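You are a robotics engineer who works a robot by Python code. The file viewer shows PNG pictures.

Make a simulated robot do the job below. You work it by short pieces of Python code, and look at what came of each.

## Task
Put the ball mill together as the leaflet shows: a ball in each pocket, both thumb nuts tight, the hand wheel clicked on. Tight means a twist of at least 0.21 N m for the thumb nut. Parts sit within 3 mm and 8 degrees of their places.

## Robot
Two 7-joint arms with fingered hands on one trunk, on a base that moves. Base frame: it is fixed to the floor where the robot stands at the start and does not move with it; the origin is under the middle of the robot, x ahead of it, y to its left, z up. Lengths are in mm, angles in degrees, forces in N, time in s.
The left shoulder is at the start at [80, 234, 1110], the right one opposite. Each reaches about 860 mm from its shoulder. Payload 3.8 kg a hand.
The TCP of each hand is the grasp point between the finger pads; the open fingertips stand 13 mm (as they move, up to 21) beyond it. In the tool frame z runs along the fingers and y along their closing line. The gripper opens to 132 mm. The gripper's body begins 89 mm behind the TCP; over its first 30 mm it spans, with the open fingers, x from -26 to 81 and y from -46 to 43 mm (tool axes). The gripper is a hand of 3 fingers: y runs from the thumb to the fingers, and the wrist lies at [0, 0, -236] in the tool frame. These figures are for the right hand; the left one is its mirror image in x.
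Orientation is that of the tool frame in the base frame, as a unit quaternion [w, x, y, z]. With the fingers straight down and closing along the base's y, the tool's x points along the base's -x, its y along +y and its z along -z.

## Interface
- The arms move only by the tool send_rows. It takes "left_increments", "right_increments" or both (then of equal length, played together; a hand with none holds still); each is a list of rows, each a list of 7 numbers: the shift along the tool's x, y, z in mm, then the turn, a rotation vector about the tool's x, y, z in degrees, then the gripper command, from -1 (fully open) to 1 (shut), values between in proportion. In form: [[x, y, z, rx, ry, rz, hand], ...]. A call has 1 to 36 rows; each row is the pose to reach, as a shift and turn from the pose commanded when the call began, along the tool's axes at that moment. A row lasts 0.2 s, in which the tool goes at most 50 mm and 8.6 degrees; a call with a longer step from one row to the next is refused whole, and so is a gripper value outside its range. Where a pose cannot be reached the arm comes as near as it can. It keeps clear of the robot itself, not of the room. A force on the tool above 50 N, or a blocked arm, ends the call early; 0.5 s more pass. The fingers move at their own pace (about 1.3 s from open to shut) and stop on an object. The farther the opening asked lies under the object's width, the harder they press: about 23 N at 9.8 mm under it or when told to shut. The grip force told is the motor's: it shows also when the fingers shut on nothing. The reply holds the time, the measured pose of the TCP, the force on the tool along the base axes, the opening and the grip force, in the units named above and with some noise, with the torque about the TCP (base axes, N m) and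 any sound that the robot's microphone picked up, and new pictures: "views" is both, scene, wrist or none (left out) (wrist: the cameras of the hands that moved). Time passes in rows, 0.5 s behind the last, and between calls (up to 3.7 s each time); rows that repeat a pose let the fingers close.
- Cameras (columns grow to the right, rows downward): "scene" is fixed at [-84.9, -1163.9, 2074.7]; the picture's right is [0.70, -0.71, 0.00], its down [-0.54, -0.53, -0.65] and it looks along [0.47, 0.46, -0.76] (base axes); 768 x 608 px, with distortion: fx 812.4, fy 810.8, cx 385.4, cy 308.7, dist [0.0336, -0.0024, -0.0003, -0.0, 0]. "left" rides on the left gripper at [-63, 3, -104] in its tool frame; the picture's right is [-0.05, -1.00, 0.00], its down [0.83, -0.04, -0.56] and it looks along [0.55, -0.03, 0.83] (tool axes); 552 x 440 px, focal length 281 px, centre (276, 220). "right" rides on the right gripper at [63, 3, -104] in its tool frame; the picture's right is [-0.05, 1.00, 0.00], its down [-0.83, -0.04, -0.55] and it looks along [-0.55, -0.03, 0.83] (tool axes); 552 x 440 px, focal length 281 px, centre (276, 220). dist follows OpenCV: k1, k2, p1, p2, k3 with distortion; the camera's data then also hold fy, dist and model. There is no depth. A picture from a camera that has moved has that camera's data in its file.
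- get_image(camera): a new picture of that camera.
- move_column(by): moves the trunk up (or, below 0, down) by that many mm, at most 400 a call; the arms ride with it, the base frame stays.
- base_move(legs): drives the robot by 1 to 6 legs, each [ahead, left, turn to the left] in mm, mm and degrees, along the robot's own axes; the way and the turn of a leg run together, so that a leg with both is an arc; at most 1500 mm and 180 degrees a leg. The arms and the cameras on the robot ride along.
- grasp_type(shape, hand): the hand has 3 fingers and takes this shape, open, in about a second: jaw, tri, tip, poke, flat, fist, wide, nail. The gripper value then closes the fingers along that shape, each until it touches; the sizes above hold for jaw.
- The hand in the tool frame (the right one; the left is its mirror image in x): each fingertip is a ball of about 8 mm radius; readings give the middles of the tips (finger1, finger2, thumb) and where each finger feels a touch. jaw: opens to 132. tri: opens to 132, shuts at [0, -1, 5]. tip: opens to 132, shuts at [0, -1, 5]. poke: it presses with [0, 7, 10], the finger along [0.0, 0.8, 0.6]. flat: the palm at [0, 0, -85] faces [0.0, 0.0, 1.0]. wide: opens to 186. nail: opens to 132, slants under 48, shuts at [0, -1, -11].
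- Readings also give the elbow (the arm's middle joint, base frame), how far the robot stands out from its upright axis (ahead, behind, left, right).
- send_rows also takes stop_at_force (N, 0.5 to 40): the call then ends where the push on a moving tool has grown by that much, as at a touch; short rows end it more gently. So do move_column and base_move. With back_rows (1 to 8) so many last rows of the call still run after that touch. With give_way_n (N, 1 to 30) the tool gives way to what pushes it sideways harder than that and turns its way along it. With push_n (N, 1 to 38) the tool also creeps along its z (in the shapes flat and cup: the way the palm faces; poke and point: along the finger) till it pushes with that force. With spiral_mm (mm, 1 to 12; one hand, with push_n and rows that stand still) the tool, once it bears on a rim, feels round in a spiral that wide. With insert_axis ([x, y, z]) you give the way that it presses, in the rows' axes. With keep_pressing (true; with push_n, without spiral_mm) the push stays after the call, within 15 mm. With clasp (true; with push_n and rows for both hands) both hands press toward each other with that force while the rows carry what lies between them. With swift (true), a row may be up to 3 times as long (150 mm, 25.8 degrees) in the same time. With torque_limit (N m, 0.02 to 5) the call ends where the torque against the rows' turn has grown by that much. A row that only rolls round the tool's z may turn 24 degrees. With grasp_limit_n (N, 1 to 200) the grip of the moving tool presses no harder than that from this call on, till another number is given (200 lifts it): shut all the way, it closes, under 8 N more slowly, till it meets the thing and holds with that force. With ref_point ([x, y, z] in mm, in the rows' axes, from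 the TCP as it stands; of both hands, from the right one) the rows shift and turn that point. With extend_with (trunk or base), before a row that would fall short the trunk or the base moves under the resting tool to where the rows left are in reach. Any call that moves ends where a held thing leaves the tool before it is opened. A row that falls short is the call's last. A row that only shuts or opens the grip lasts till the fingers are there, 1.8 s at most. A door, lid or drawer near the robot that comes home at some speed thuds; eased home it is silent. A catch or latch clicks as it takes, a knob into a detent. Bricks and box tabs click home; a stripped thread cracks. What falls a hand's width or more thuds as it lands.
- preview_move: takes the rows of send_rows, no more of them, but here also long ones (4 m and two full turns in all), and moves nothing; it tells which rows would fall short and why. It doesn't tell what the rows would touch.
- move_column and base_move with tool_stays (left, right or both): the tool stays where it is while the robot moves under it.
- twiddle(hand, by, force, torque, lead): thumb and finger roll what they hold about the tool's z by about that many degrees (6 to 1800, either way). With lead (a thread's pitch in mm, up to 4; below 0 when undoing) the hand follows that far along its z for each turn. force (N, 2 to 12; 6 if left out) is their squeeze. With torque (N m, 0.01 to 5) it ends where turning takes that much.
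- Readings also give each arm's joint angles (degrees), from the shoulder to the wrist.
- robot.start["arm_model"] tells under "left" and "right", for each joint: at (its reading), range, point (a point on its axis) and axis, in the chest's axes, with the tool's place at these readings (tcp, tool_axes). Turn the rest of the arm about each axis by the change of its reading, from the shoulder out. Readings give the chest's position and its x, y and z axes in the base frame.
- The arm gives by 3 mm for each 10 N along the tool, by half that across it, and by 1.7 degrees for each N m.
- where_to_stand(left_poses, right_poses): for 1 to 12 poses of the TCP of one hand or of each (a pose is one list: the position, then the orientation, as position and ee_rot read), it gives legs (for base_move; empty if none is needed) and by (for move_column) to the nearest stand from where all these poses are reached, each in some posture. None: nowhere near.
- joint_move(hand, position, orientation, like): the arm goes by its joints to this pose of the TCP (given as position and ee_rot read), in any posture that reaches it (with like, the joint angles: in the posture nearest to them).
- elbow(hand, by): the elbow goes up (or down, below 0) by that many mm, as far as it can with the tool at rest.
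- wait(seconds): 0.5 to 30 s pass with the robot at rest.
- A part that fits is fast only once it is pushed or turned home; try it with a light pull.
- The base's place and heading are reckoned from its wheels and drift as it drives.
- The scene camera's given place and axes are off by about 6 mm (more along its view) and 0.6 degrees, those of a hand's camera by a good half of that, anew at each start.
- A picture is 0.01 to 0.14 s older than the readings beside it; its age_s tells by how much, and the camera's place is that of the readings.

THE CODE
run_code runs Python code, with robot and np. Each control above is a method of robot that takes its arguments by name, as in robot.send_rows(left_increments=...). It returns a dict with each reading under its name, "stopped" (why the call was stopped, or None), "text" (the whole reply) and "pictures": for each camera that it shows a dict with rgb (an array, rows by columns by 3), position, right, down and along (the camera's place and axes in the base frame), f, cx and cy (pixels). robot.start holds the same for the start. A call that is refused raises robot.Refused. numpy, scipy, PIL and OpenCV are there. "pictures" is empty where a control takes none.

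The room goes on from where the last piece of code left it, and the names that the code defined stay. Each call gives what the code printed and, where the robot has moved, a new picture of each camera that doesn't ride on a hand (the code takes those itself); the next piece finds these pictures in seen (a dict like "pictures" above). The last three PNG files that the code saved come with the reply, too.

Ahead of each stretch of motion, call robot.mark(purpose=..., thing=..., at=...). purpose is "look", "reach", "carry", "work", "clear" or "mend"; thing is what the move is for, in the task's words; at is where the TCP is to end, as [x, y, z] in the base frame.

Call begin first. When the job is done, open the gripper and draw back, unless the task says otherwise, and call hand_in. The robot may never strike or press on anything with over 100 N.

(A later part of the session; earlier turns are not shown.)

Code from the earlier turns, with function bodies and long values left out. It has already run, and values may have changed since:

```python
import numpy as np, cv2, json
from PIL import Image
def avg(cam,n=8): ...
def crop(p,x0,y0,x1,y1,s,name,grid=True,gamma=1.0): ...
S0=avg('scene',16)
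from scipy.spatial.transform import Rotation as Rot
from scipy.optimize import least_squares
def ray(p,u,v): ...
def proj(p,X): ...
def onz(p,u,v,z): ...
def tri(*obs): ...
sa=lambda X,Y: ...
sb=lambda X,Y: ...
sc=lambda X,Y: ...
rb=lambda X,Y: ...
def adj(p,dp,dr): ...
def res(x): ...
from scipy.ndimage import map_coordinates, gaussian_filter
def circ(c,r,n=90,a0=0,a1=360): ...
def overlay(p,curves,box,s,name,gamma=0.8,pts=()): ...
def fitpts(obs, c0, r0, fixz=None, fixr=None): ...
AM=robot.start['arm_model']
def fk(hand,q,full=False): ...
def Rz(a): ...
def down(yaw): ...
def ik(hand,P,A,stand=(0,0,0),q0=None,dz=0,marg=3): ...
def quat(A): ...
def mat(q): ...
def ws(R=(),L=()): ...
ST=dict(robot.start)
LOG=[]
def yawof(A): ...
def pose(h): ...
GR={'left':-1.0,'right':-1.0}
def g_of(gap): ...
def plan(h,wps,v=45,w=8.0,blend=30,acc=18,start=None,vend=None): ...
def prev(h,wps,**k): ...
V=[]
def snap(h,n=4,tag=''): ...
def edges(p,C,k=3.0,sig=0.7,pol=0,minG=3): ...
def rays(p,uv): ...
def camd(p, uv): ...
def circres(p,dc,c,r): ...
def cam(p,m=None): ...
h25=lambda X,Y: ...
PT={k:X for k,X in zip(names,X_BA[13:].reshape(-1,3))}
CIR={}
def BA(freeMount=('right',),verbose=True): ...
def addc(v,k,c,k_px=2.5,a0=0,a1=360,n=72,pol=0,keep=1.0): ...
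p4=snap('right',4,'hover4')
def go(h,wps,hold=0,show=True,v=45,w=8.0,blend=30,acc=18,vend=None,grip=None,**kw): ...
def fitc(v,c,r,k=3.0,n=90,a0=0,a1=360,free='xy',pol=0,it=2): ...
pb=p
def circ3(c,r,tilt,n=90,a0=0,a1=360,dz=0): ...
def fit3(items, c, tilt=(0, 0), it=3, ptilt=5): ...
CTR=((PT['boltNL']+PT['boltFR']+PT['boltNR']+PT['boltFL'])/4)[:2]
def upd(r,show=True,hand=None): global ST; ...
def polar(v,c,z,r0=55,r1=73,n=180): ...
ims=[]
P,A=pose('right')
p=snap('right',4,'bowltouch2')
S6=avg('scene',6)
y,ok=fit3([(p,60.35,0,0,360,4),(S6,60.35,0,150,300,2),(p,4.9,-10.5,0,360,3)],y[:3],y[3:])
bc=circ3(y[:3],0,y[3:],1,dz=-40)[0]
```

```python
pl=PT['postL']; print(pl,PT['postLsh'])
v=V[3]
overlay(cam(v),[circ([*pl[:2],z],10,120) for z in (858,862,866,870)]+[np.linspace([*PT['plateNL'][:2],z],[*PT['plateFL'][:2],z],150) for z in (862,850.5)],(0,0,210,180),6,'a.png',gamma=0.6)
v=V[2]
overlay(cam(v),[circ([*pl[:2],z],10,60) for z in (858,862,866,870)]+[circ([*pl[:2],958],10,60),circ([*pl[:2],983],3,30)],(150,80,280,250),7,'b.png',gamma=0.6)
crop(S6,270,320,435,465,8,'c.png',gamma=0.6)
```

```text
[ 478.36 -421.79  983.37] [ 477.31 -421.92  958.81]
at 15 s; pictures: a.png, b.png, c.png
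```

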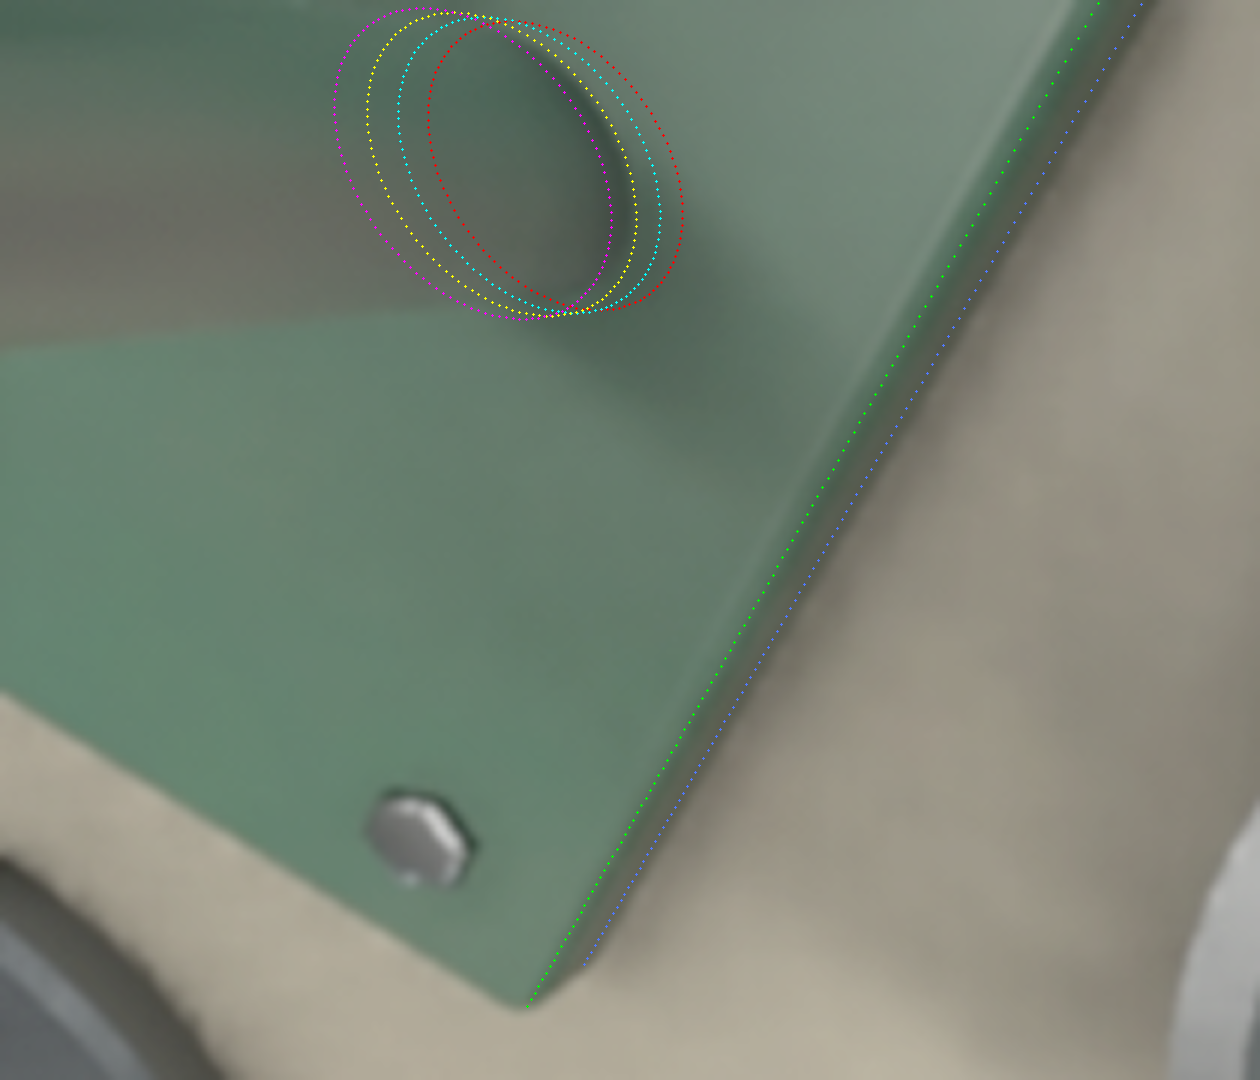

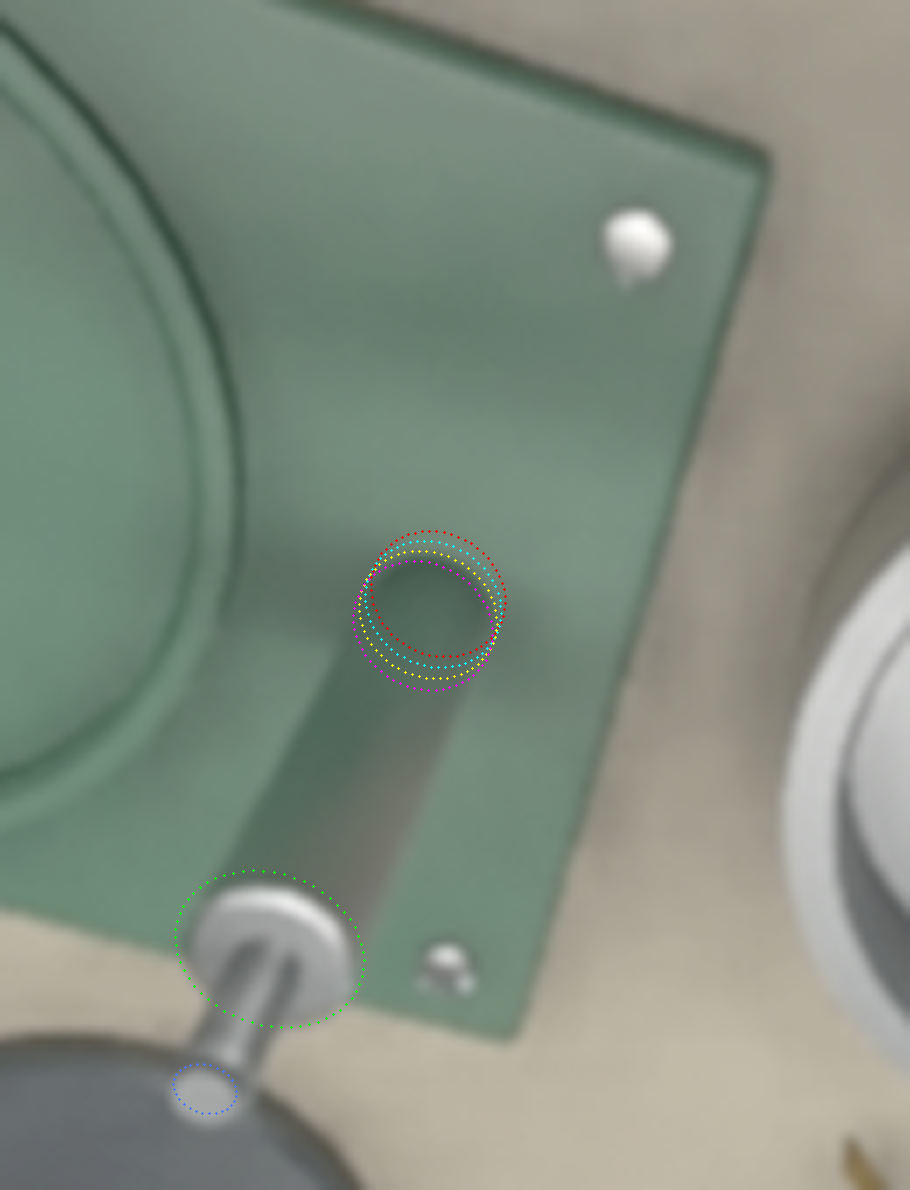

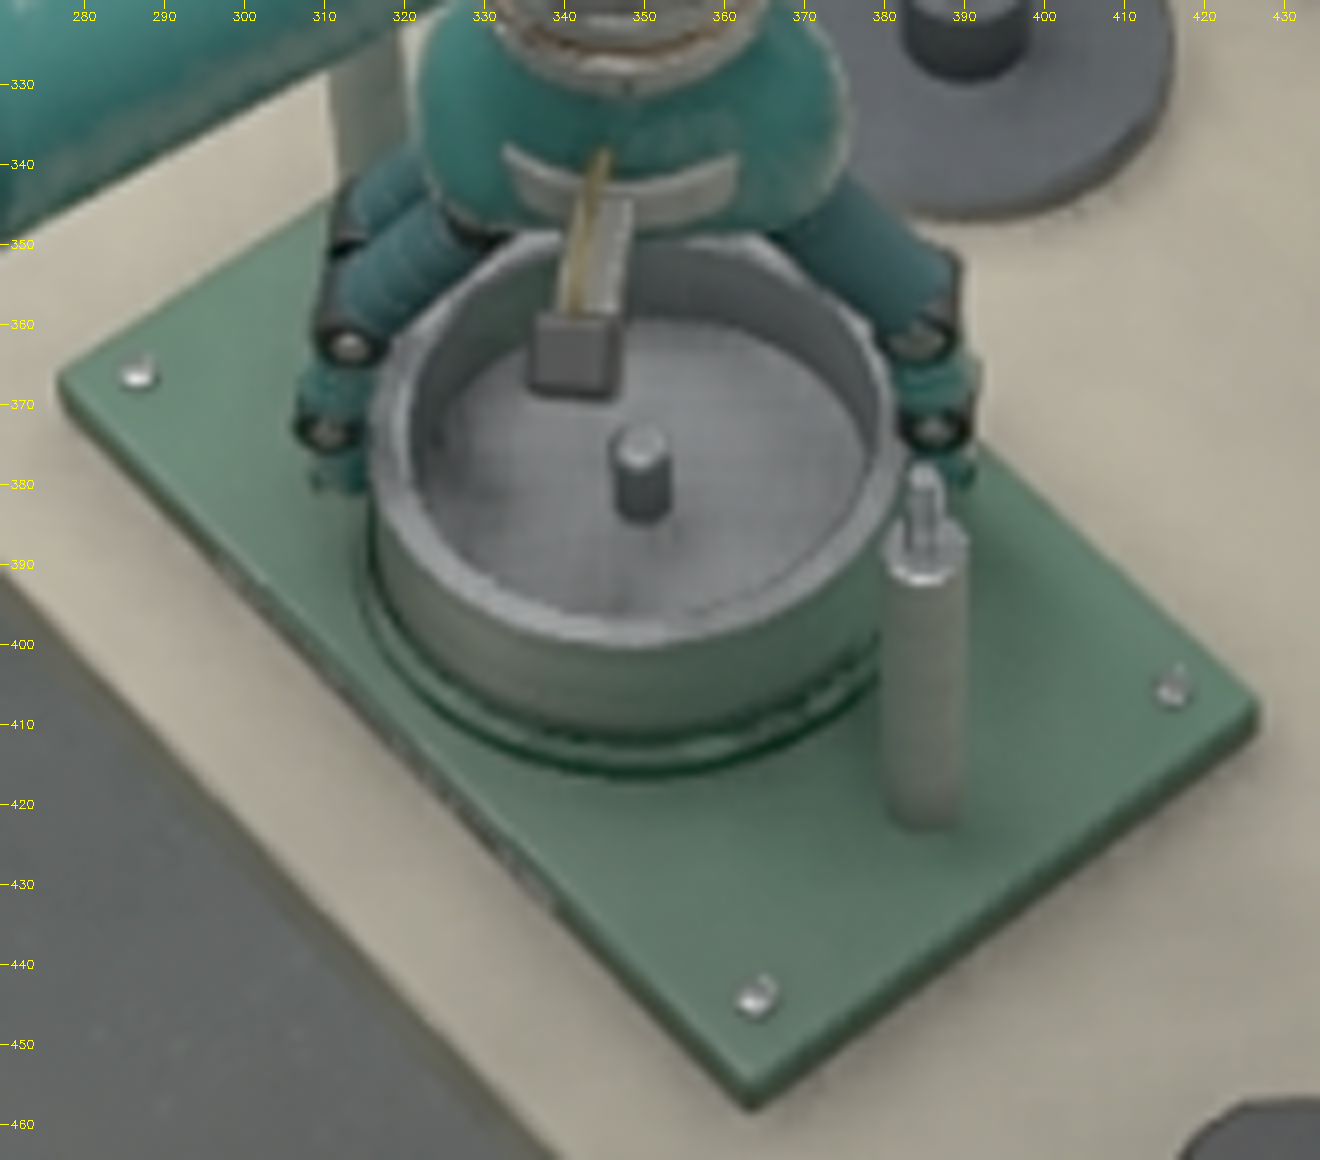

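```python
c=CIR['starhub']; print(c)
ims=[]
for v in (S0,V[2],p4,pb):
    a=np.clip(255*(np.clip(polar(v,c,860.5,20,56,360),0,255)/200)**0.8,0,255).astype(np.uint8); a=cv2.resize(a,(1440,252))
    for r in (25,30,40,50):
        yy=int((r-20)*7); a[yy,::12]=(255,0,0); cv2.putText(a,str(r),(2,yy+4),0,0.45,(0,0,255),1)
    for t in range(0,360,15): a[:,t*4][::4]=(0,0,255); cv2.putText(a,str(t),(t*4+2,245),0,0.4,(0,0,255),1)
    ims.append(a)
Image.fromarray(np.vstack(ims)).save('a.png')
```

```text
[ 606.38 -303.01  864.58   24.63]
at 15 s; pictures: a.png
```

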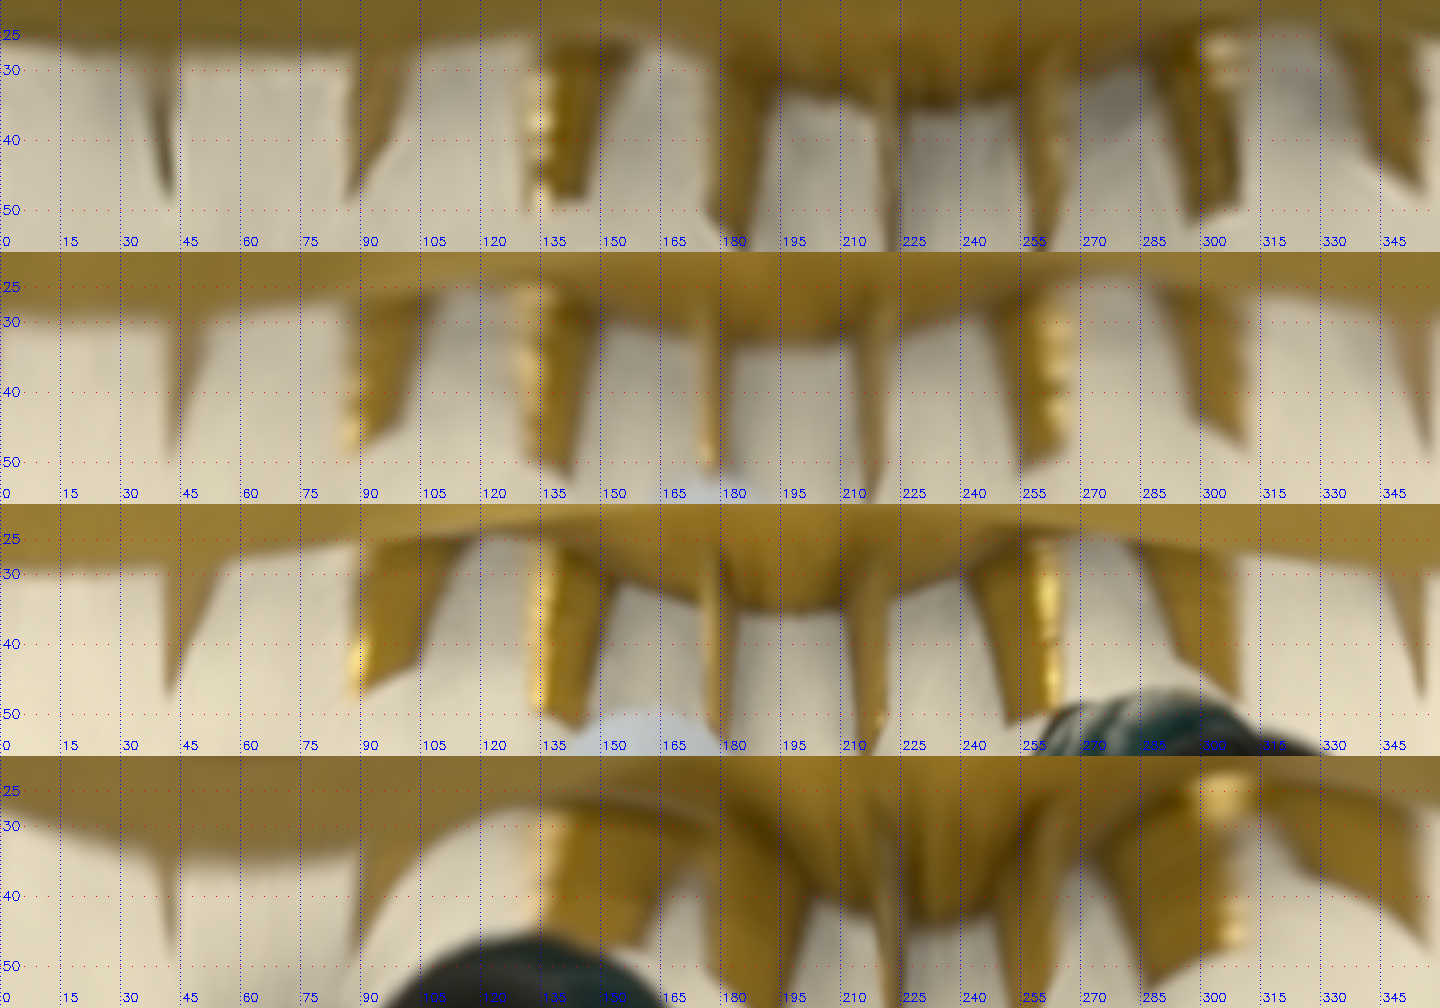

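```python
def go(h,wps,hold=0,show=True,v=45,w=8.0,blend=30,acc=18,vend=None,grip=None,pre=None,**kw):
    if pre is not None: GR[h]=pre
    rows=plan(h,wps,v,w,blend,acc,vend=vend); rows+= [rows[-1]]*hold
    if pre is not None: rows=[[0,0,0,0,0,0,pre]]+rows
    if grip is not None: rows.append(rows[-1][:6]+[grip])
    r=robot.send_rows(**{h+'_increments':rows},**kw); GR[h]=rows[-1][6]
    return upd(r,show,h)
P,A=pose('right'); c=CIR['starhub']
robot.mark(purpose='clear',thing='bowl',at=[P[0],P[1],1015])
go('right',[([P[0],P[1],1020],41),([560,-380,1020],25),([c[0],c[1],965],19)],pre=-1.0,blend=40)
robot.mark(purpose='reach',thing='star',at=[c[0],c[1],866])
upd(robot.grasp_type(shape='tip',hand='right'),hand='right')
p=snap('right',4,'starhover1'); S7=avg('scene',6)
overlay(cam(p),[circ(c,c[3])],(0,0,552,440),2.5,'a.png',pts=[p['tcp']+p['A']@t for t in p['tips']])
print(fit3([(S7,60.35,0,0,360,2),(S7,4.9,-10.5,0,360,1.5)],[470.5,-517,906.5],(0,0),ptilt=0.01))
crop(S7,240,170,440,460,4,'b.png',gamma=0.7)
```

```text
right t 19.7 P [579.3, -348.1, 990.3] yaw 22.6 tilt [ 0.4  -0.27] F [0.1, 0.3, -0.6]  T [-0.01, -0.03, -0.02] gap 131.9 grip 0.1 
   tips [[11.9, 73.7, 6.2], [-12.0, 73.5, 5.9], [0.0, -75.2, 3.3]] touch None q [-58. 147.  89.  62. -73.  93.  88.]
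   TEXT: ['right hand out of reach, approached as far as the arm can: row 10 (row 10: joint 2 at its end (1 is at the shoulder); short by 15.0 mm and 1.0 degrees)']
right t 20.6 P [579.1, -346.4, 989.6] yaw 22.6 tilt [ 0.4  -0.27] F [0.1, 0.1, 0.5]  T [-0.02, -0.02, -0.01] gap 131.9 grip 0.1 
   tips [[11.9, 73.7, 6.2], [-12.0, 73.5, 5.9], [0.0, -75.2, 3.3]] touch None q [-58. 147.  89.  62. -73.  92.  88.]
(array([ 474.06, -513.36,  900.02,   -0.  ,   -0.  ]), np.float64(1.0))
at 21 s; pictures: scene, a.png, b.png
```

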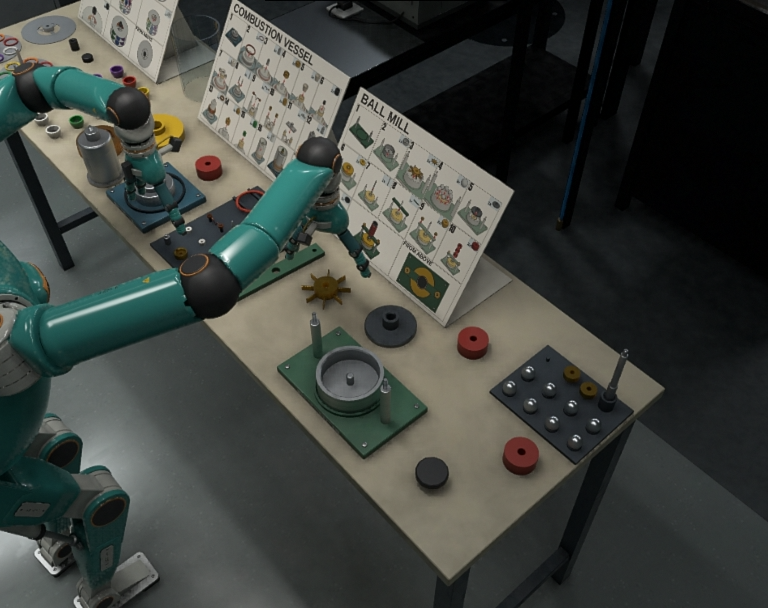

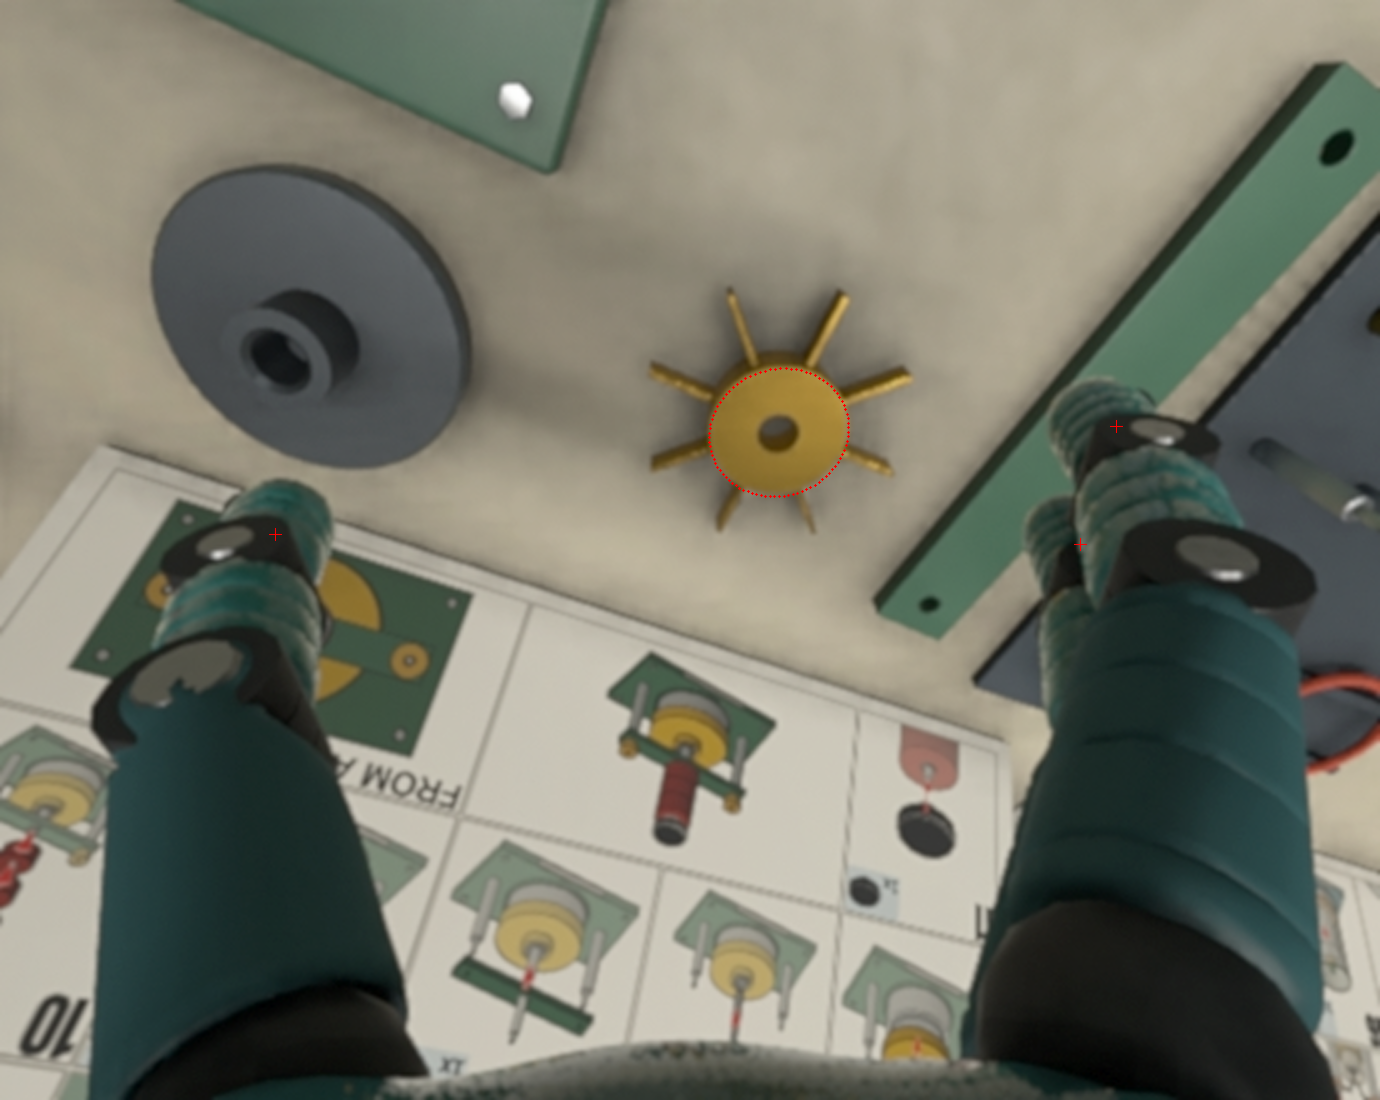

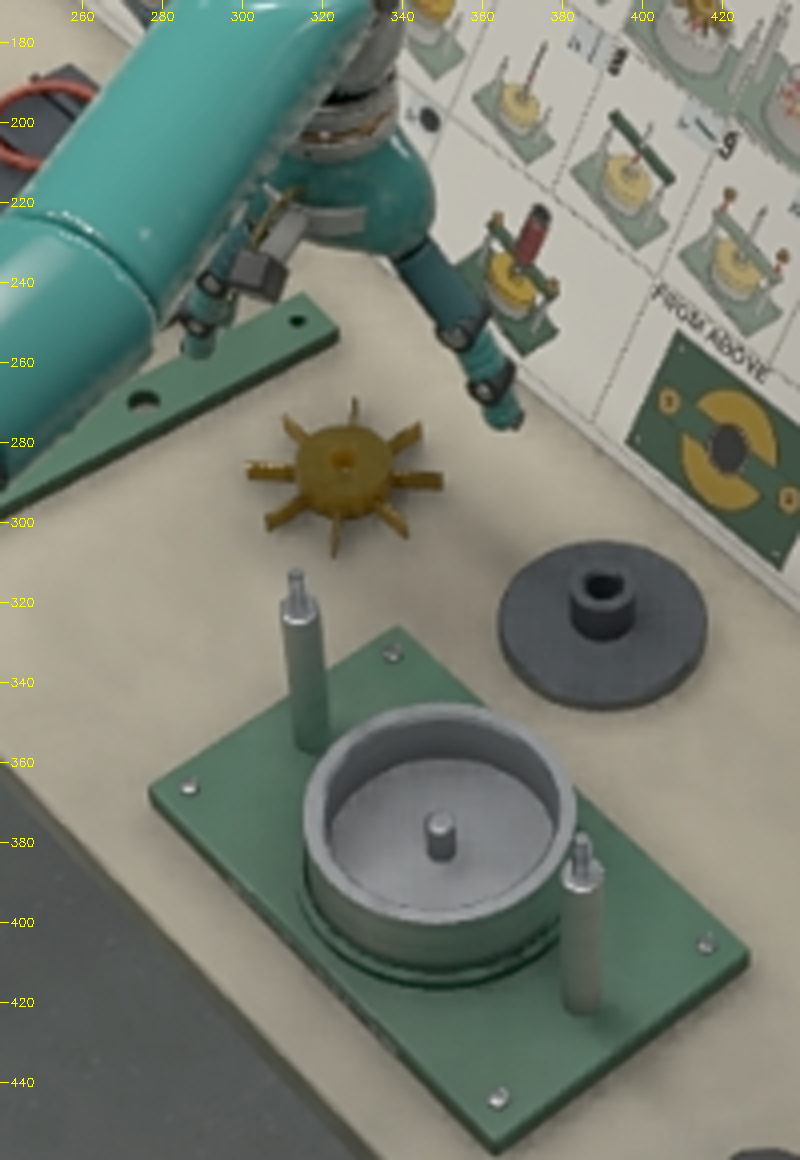

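```python
def chest(): return np.array(ST['chest position']),np.array(ST['chest axes']).T
def fkb(h,q):
    ch,ca=chest(); p,a,pts=fk(h,q,True); return ca@p+ch,ca@a,pts@ca.T+ch
def selfmotion(h,P,A,q0,step=4,n=120,sign=1):
    ch,ca=chest(); Pc=ca.T@(P-ch); Ac=ca.T@A; q=np.array(q0,float); out=[]; dprev=None
    def e(q):
        p,a=fk(h,q); return np.r_[p-Pc,Rot.from_matrix(a@Ac.T).as_rotvec()*300]
    for i in range(n):
        for k in range(4):
            J=np.array([(e(q+0.01*np.eye(7)[j])-e(q))/0.01 for j in range(7)]).T; q=q-np.linalg.pinv(J)@e(q)
        d=np.linalg.svd(J)[2][-1]
        if dprev is None: d=d*sign
        elif d@dprev<0: d=-d
        dprev=d; out.append(q.copy()); q=q+step*d
    return np.array(out)
q=np.array(ST['right_joint angles']); P,A=pose('right'); print(fkb('right',q)[0],P,ST['right_elbow'],fkb('right',q)[2][[1,3]])
for sg in(1,-1):
    for qq in selfmotion('right',P,A,q,8,50,sg)[::3]: print(sg,qq.round(0),fkb('right',qq)[2][3].round(0))
prev('right',[([606,-303,900],19),([606,-303,866],19)])
```

```text
[ 579.1  -348.02  988.41] [ 579.1 -346.4  989.6] [291.5, -422.5, 1201.5] [[  38.67 -240.38 1111.5 ]
 [ 289.7  -423.83 1201.84]]
1 [-58. 147.  89.  63. -73.  93.  88.] [ 290. -424. 1202.]
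1 [-68. 148. 107.  63. -83.  99.  89.] [ 294. -428. 1176.]
1 [-77. 150. 125.  63. -94. 105.  90.] [ 301. -427. 1147.]
1 [ -85.  155.  142.   63. -106.  113.   88.] [ 308. -418. 1118.]
1 [ -90.  161.  158.   64. -120.  120.   85.] [ 317. -401. 1089.]
1 [ -92.  169.  172.   64. -136.  126.   79.] [ 327. -376. 1065.]
1 [ -93.  176.  184.   64. -153.  131.   71.] [ 336. -347. 1050.]
1 [ -91.  182.  195.   64. -170.  133.   61.] [ 343. -316. 1042.]
1 [ -89.  189.  206.   64. -188.  133.   52.] [ 350. -286. 1042.]
1 [ -85.  194.  217.   63. -206.  131.   42.] [ 354. -255. 1048.]
1 [ -80.  199.  229.   63. -223.  127.   34.] [ 357. -225. 1063.]
1 [ -73.  204.  243.   63. -239.  121.   28.] [ 358. -199. 1085.]
1 [ -66.  206.  257.   63. -254.  113.   24.] [ 356. -178. 1114.]
1 [ -57.  207.  272.   63. -268.  105.   23.] [ 351. -165. 1148.]
1 [ -49.  205.  288.   63. -282.   96.   24.] [ 344. -163. 1185.]
1 [ -41.  202.  303.   63. -296.   88.   27.] [ 335. -171. 1221.]
1 [ -34.  197.  318.   63. -310.   81.   31.] [ 324. -189. 1253.]
-1 [-58. 147.  89.  63. -73.  93.  88.] [ 290. -424. 1202.]
-1 [-48. 148.  71.  63. -62.  87.  86.] [ 286. -414. 1228.]
-1 [-39. 151.  53.  63. -51.  81.  82.] [ 284. -397. 1252.]
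-1 [-32. 156.  36.  63. -38.  76.  77.] [ 284. -374. 1274.]
-1 [-27. 162.  21.  64. -24.  72.  70.] [ 285. -344. 1291.]
-1 [-25. 169.   7.  64.  -9.  70.  61.] [ 290. -310. 1301.]
-1 [-25. 177.  -7.  64.   7.  69.  52.] [ 297. -273. 1301.]
-1 [-27. 185. -20.  64.  24.  72.  44.] [ 306. -238. 1291.]
-1 [-31. 192. -33.  63.  39.  76.  36.] [ 316. -206. 1271.]
-1 [-36. 199. -47.  63.  54.  83.  30.] [ 327. -182. 1243.]
-1 [-43. 203. -62.  63.  69.  91.  25.] [ 338. -167. 1210.]
-1 [-51. 206. -77.  63.  83.  99.  23.] [ 347. -162. 1173.]
-1 [-60. 207. -92.  63.  96. 108.  23.] [ 353. -168. 1137.]
-1 [ -68.  206. -107.   63.  111.  116.   25.] [ 357. -184. 1104.]
-1 [ -76.  202. -122.   63.  126.  123.   30.] [ 358. -206. 1077.]
-1 [ -82.  198. -135.   63.  143.  128.   37.] [ 357. -234. 1057.]
-1 [ -86.  193. -146.   63.  160.  132.   45.] [ 353. -265. 1045.]
7 rows: right hand would fall short: row 1, 2, 3, 4, 5, 6, 7 (row 1: joint 2 at its end (1 is at the shoulder); short by 7.0 mm and 0.0 degrees; another posture of the arm reaches the last pose; with extend_with the robot looks for a place from which the rows are in reach)
right fingertips at the last pose, as now bent (base frame): [[570.0, -239.0, 859.0], [593.0, -231.0, 859.0], [630.0, -376.0, 861.0]]
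at 21 s; pictures: scene
```

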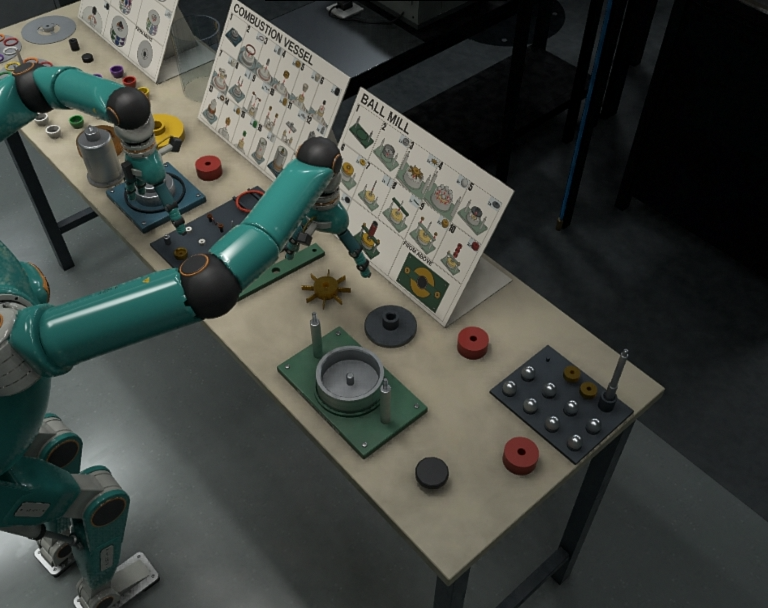

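```python
def ikb(h,P,A,q0,marg=2):
    ch,ca=chest(); Pc=ca.T@(np.array(P)-ch); Ac=ca.T@A
    rg=np.array(AM[h]['range']); lo=rg[:,0]+marg; hi=rg[:,1]-marg; s=np.clip(q0,lo+.1,hi-.1)
    def f(q):
        p,a=fk(h,q); return np.r_[p-Pc,Rot.from_matrix(a@Ac.T).as_rotvec()*300,0.004*(q-s)]
    r=least_squares(f,s,bounds=(lo,hi),max_nfev=80); return np.linalg.norm(r.fun[:6]),r.x
q=np.array(ST['right_joint angles'])
for tgt,like in (([606,-303,965],[90,61,-52,73,-99,97,105]),([606,-303,965],[75,65,-35,70,-110,105,105]),([606,-303,965],[110,60,-70,70,-85,90,105]),([590,-320,1040],[110,60,-70,70,-85,90,105])):
    e,q1=ikb('right',tgt,down(19),like); print(tgt,e,q1.round(0))
    for t in np.linspace(0,1,9):
        p,a,pts=fkb('right',q+(q1-q)*t); tips=[p+a@x for x in ([0,-75,13],[0,75,13])]
        print('   ',p.round(0),a[:,2].round(2),'elbow',pts[3].round(0),'tips',np.round(tips).tolist())
```

```text
[606, -303, 965] 6.921201637602189e-05 [ 99.  62. -50.  71. -96. 107. 101.]
    [ 579. -348.  988.] [ 0.01 -0.01 -1.  ] elbow [ 290. -424. 1202.] tips [[608.0, -417.0, 976.0], [550.0, -279.0, 975.0]]
    [ 555. -468. 1081.] [ 0.13 -0.17 -0.98] elbow [ 234. -458. 1249.] tips [[569.0, -542.0, 1082.0], [544.0, -397.0, 1054.0]]
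    [ 498. -571. 1124.] [ 0.17 -0.22 -0.96] elbow [ 175. -495. 1257.] tips [[495.0, -647.0, 1128.0], [506.0, -501.0, 1095.0]]
    [ 444. -639. 1104.] [ 0.17 -0.17 -0.97] elbow [ 133. -528. 1227.] tips [[428.0, -713.0, 1102.0], [465.0, -569.0, 1082.0]]
    [ 425. -657. 1040.] [ 0.15 -0.05 -0.99] elbow [ 123. -550. 1174.] tips [[403.0, -729.0, 1027.0], [451.0, -586.0, 1027.0]]
    [ 451. -618.  968.] [ 0.11  0.09 -0.99] elbow [ 152. -553. 1119.] tips [[432.0, -689.0, 946.0], [473.0, -546.0, 964.0]]
    [ 507. -532.  924.] [ 0.04  0.18 -0.98] elbow [ 210. -532. 1084.] tips [[497.0, -603.0, 897.0], [518.0, -457.0, 925.0]]
    [ 566. -419.  924.] [-0.02  0.15 -0.99] elbow [ 282. -487. 1082.] tips [[572.0, -491.0, 899.0], [559.0, -343.0, 923.0]]
    [ 606. -303.  965.] [-0.  0. -1.] elbow [ 344. -421. 1119.] tips [[630.0, -374.0, 952.0], [582.0, -232.0, 952.0]]
[606, -303, 965] 0.00013169074006969737 [  93.   58.  -38.   71. -105.  113.  100.]
    [ 579. -348.  988.] [ 0.01 -0.01 -1.  ] elbow [ 290. -424. 1202.] tips [[608.0, -417.0, 976.0], [550.0, -279.0, 975.0]]
    [ 553. -472. 1083.] [ 0.13 -0.17 -0.98] elbow [ 233. -460. 1248.] tips [[567.0, -547.0, 1085.0], [542.0, -401.0, 1056.0]]
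    [ 493. -577. 1127.] [ 0.17 -0.23 -0.96] elbow [ 173. -498. 1253.] tips [[489.0, -653.0, 1131.0], [500.0, -508.0, 1098.0]]
    [ 435. -647. 1107.] [ 0.16 -0.19 -0.97] elbow [ 130. -532. 1220.] tips [[418.0, -721.0, 1105.0], [456.0, -578.0, 1084.0]]
    [ 413. -667. 1041.] [ 0.14 -0.06 -0.99] elbow [ 120. -553. 1164.] tips [[390.0, -738.0, 1029.0], [439.0, -597.0, 1027.0]]
    [ 438. -630.  966.] [ 0.09  0.08 -0.99] elbow [ 149. -554. 1105.] tips [[417.0, -701.0, 946.0], [461.0, -558.0, 961.0]]
    [ 496. -545.  920.] [ 0.03  0.17 -0.99] elbow [ 209. -531. 1065.] tips [[486.0, -616.0, 895.0], [508.0, -470.0, 920.0]]
    [ 560. -429.  920.] [-0.03  0.15 -0.99] elbow [ 284. -482. 1059.] tips [[566.0, -501.0, 896.0], [555.0, -353.0, 918.0]]
    [ 606. -303.  965.] [-0.  0. -1.] elbow [ 350. -412. 1092.] tips [[630.0, -374.0, 952.0], [582.0, -232.0, 952.0]]
[606, -303, 965] 2.8483759204392026e-05 [109.  66. -71.  71. -83.  97. 101.]
    [ 579. -348.  988.] [ 0.01 -0.01 -1.  ] elbow [ 290. -424. 1202.] tips [[608.0, -417.0, 976.0], [550.0, -279.0, 975.0]]
    [ 557. -464. 1079.] [ 0.13 -0.16 -0.98] elbow [ 235. -456. 1252.] tips [[572.0, -539.0, 1080.0], [546.0, -394.0, 1052.0]]
    [ 504. -566. 1120.] [ 0.18 -0.21 -0.96] elbow [ 176. -491. 1261.] tips [[501.0, -642.0, 1123.0], [511.0, -496.0, 1093.0]]
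    [ 454. -633. 1098.] [ 0.19 -0.15 -0.97] elbow [ 134. -524. 1234.] tips [[438.0, -707.0, 1093.0], [474.0, -562.0, 1078.0]]
    [ 440. -646. 1032.] [ 0.18 -0.02 -0.98] elbow [ 127. -547. 1184.] tips [[420.0, -717.0, 1016.0], [465.0, -574.0, 1022.0]]
    [ 469. -601.  961.] [ 0.13  0.13 -0.98] elbow [ 157. -550. 1134.] tips [[452.0, -670.0, 936.0], [490.0, -527.0, 961.0]]
    [ 523. -510.  921.] [ 0.06  0.22 -0.97] elbow [ 216. -530. 1106.] tips [[515.0, -580.0, 892.0], [531.0, -435.0, 925.0]]
    [ 573. -401.  924.] [-0.01  0.18 -0.98] elbow [ 283. -487. 1115.] tips [[581.0, -472.0, 898.0], [565.0, -325.0, 925.0]]
    [ 606. -303.  965.] [-0.  0. -1.] elbow [ 336. -426. 1162.] tips [[630.0, -374.0, 952.0], [582.0, -232.0, 952.0]]
[590, -320, 1040] 0.0002537462170416491 [116.  69. -70.  70. -81. 105.  99.]
    [ 579. -348.  988.] [ 0.01 -0.01 -1.  ] elbow [ 290. -424. 1202.] tips [[608.0, -417.0, 976.0], [550.0, -279.0, 975.0]]
    [ 556. -459. 1086.] [ 0.13 -0.16 -0.98] elbow [ 235. -453. 1255.] tips [[571.0, -534.0, 1087.0], [544.0, -389.0, 1060.0]]
    [ 501. -557. 1135.] [ 0.18 -0.2  -0.96] elbow [ 176. -488. 1266.] tips [[500.0, -633.0, 1137.0], [507.0, -486.0, 1108.0]]
    [ 450. -621. 1120.] [ 0.19 -0.14 -0.97] elbow [ 134. -521. 1241.] tips [[437.0, -695.0, 1115.0], [469.0, -550.0, 1101.0]]
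    [ 436. -635. 1063.] [ 0.18  0.01 -0.98] elbow [ 126. -544. 1194.] tips [[418.0, -707.0, 1046.0], [458.0, -562.0, 1055.0]]
    [ 464. -594. 1003.] [ 0.14  0.16 -0.98] elbow [ 157. -548. 1148.] tips [[449.0, -664.0, 977.0], [482.0, -520.0, 1005.0]]
    [ 515. -511.  974.] [ 0.06  0.24 -0.97] elbow [ 214. -530. 1126.] tips [[511.0, -580.0, 944.0], [521.0, -435.0, 980.0]]
    [ 562. -410.  988.] [-0.01  0.19 -0.98] elbow [ 279. -489. 1142.] tips [[572.0, -481.0, 962.0], [553.0, -335.0, 989.0]]
    [ 590. -320. 1040.] [-0.  0. -1.] elbow [ 324. -430. 1195.] tips [[614.0, -391.0, 1027.0], [566.0, -249.0, 1027.0]]
at 21 s; pictures: none, as the robot has not moved
```

```python
def segdist(p,a,b):
    t=np.clip((p-a)@(b-a)/((b-a)@(b-a)),0,1); return np.linalg.norm(p-a-t*(b-a))
P,A=pose('right')
for tgt in ([470,-500,1100],[450,-540,1090],[500,-480,1100],[520,-450,1100],[480,-560,1080]):
    for like in ([80,85,-30,90,-70,100,100],[110,80,-60,90,-70,100,100]):
        e,q1=ikb('right',tgt,down(19),like)
        tr=[fkb('right',q+(q1-q)*t) for t in np.linspace(0,1,21)]
        print(tgt,round(e,2),q1.round(0),'dev',round(max(segdist(x[0],P,np.array(tgt,float)) for x in tr)),'z',[int(x[0][2]) for x in tr[::2]],'elbow',tr[-1][2][3].round(0))
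for j2 in range(85,120,5):
    qq=np.array([0,j2,0,90,0,0,0.]); p0=fk('right',qq,True)[2][3]; qq[0]=90; print(j2,np.linalg.norm(fk('right',qq,True)[2][3]-p0).round(0),end='; ')
```

```text
[470, -500, 1100] 0.0 [118.  97. -70.  77. -78. 113.  81.] dev 142 z [988, 1067, 1132, 1170, 1179, 1164, 1134, 1105, 1085, 1083, 1099] elbow [ 198. -519. 1214.]
[470, -500, 1100] 0.0 [118.  97. -70.  77. -78. 113.  81.] dev 142 z [988, 1067, 1132, 1170, 1179, 1164, 1134, 1105, 1085, 1083, 1099] elbow [ 198. -519. 1214.]
[450, -540, 1090] 0.0 [108. 101. -61.  76. -80. 113.  75.] dev 116 z [988, 1063, 1126, 1168, 1183, 1174, 1150, 1120, 1096, 1085, 1089] elbow [ 177. -530. 1205.]
[450, -540, 1090] 0.0 [109. 101. -62.  76. -79. 113.  75.] dev 117 z [988, 1064, 1127, 1168, 1183, 1174, 1149, 1120, 1096, 1084, 1090] elbow [ 176. -529. 1206.]
[500, -480, 1100] 0.0 [118.  91. -70.  72. -79. 113.  82.] dev 175 z [988, 1069, 1133, 1168, 1170, 1148, 1114, 1084, 1068, 1073, 1099] elbow [ 228. -504. 1215.]
[500, -480, 1100] 0.0 [118.  91. -70.  72. -79. 113.  82.] dev 175 z [988, 1069, 1133, 1168, 1170, 1148, 1114, 1084, 1068, 1073, 1099] elbow [ 228. -504. 1215.]
[520, -450, 1100] 0.0 [119.  87. -69.  71. -80. 113.  86.] dev 206 z [988, 1071, 1133, 1164, 1162, 1135, 1098, 1068, 1056, 1067, 1099] elbow [ 250. -491. 1215.]
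[520, -450, 1100] 0.0 [119.  87. -69.  71. -80. 113.  86.] dev 206 z [988, 1071, 1133, 1164, 1162, 1135, 1098, 1068, 1056, 1067, 1099] elbow [ 250. -491. 1215.]
[480, -560, 1080] 0.0 [107.  95. -60.  65. -85. 113.  69.] dev 139 z [988, 1066, 1130, 1170, 1180, 1164, 1133, 1099, 1074, 1067, 1080] elbow [ 209. -519. 1198.]
[480, -560, 1080] 0.0 [110.  96. -65.  65. -84. 112.  69.] dev 140 z [988, 1067, 1131, 1171, 1180, 1163, 1131, 1096, 1072, 1065, 1080] elbow [ 207. -519. 1202.]
85 205.0; 90 169.0; 95 132.0; 100 96.0; 105 62.0; 110 42.0; 115 53.0;
at 21 s; pictures: none, as the robot has not moved
```

```python
tgt=[475,-490,1085]; e,q1=ikb('right',tgt,down(19),[118,95,-72,78,-78,108,81]); print(e,q1)
robot.mark(purpose='mend',thing='star',at=tgt)
r=upd(robot.joint_move(hand='right',position=tgt,orientation=quat(down(19)),like=[float(a) for a in q1]),hand='right')
c=CIR['starhub']
prev('right',[([c[0]-15,c[1]-25,1020],19,g_of(80)),([c[0],c[1],900],19,g_of(64)),([c[0],c[1],866],19,g_of(64))])
```

```text
2.1719150496967688e-05 [117.61  97.16 -72.4   79.58 -76.56 109.99  82.95]
right t 27.0 P [474.2, -490.1, 1084.8] yaw 19.0 tilt [0.23 0.04] F [-0.3, 0.2, -0.2]  T [-0.05, -0.01, -0.02] gap 131.9 grip 0.0 
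   tips [[11.9, 73.7, 6.2], [-12.0, 73.5, 5.9], [0.0, -75.2, 3.3]] touch None q [114.  97. -67.  80. -78. 111.  83.]
12 rows: every row is in reach
right fingertips at the last pose, as now bent (base frame): [[571.0, -237.0, 860.0], [594.0, -229.0, 860.0], [631.0, -374.0, 862.0]]
at 27 s; pictures: scene
```

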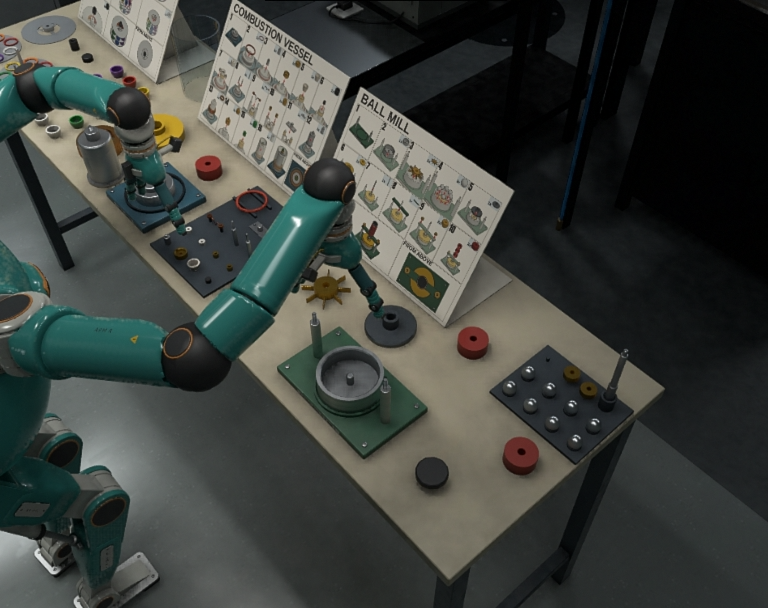

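```python
pS1=V[-1]
pH=snap('right',6,'high'); crop(pH,0,0,552,440,2.5,'a.png',gamma=0.8)
robot.mark(purpose='reach',thing='star',at=[c[0],c[1],866])
go('right',[([c[0]-15,c[1]-25,1020],19,g_of(80)),([c[0],c[1],895],19,g_of(64))],blend=60,hold=1)
p=snap('right',4,'starhover2'); S8=avg('scene',4)
overlay(cam(p),[circ(c,c[3])],(0,0,552,440),2.5,'b.png',pts=[p['tcp']+p['A']@t for t in p['tips']])
crop(S8,270,200,390,320,8,'c.png',gamma=0.7)
```

```text
right t 29.8 P [606.2, -302.7, 895.6] yaw 19.0 tilt [-0.21 -0.15] F [-1.4, 0.0, 0.8]  T [0.0, 0.03, -0.01] gap 63.9 grip 0.1 
   tips [[12.3, 40.3, 5.0], [-12.1, 39.5, 4.1], [-0.2, -40.4, 4.5]] touch None q [104.  66. -74.  74. -85.  90. 102.]
at 30 s; pictures: scene, a.png, b.png, c.png
```

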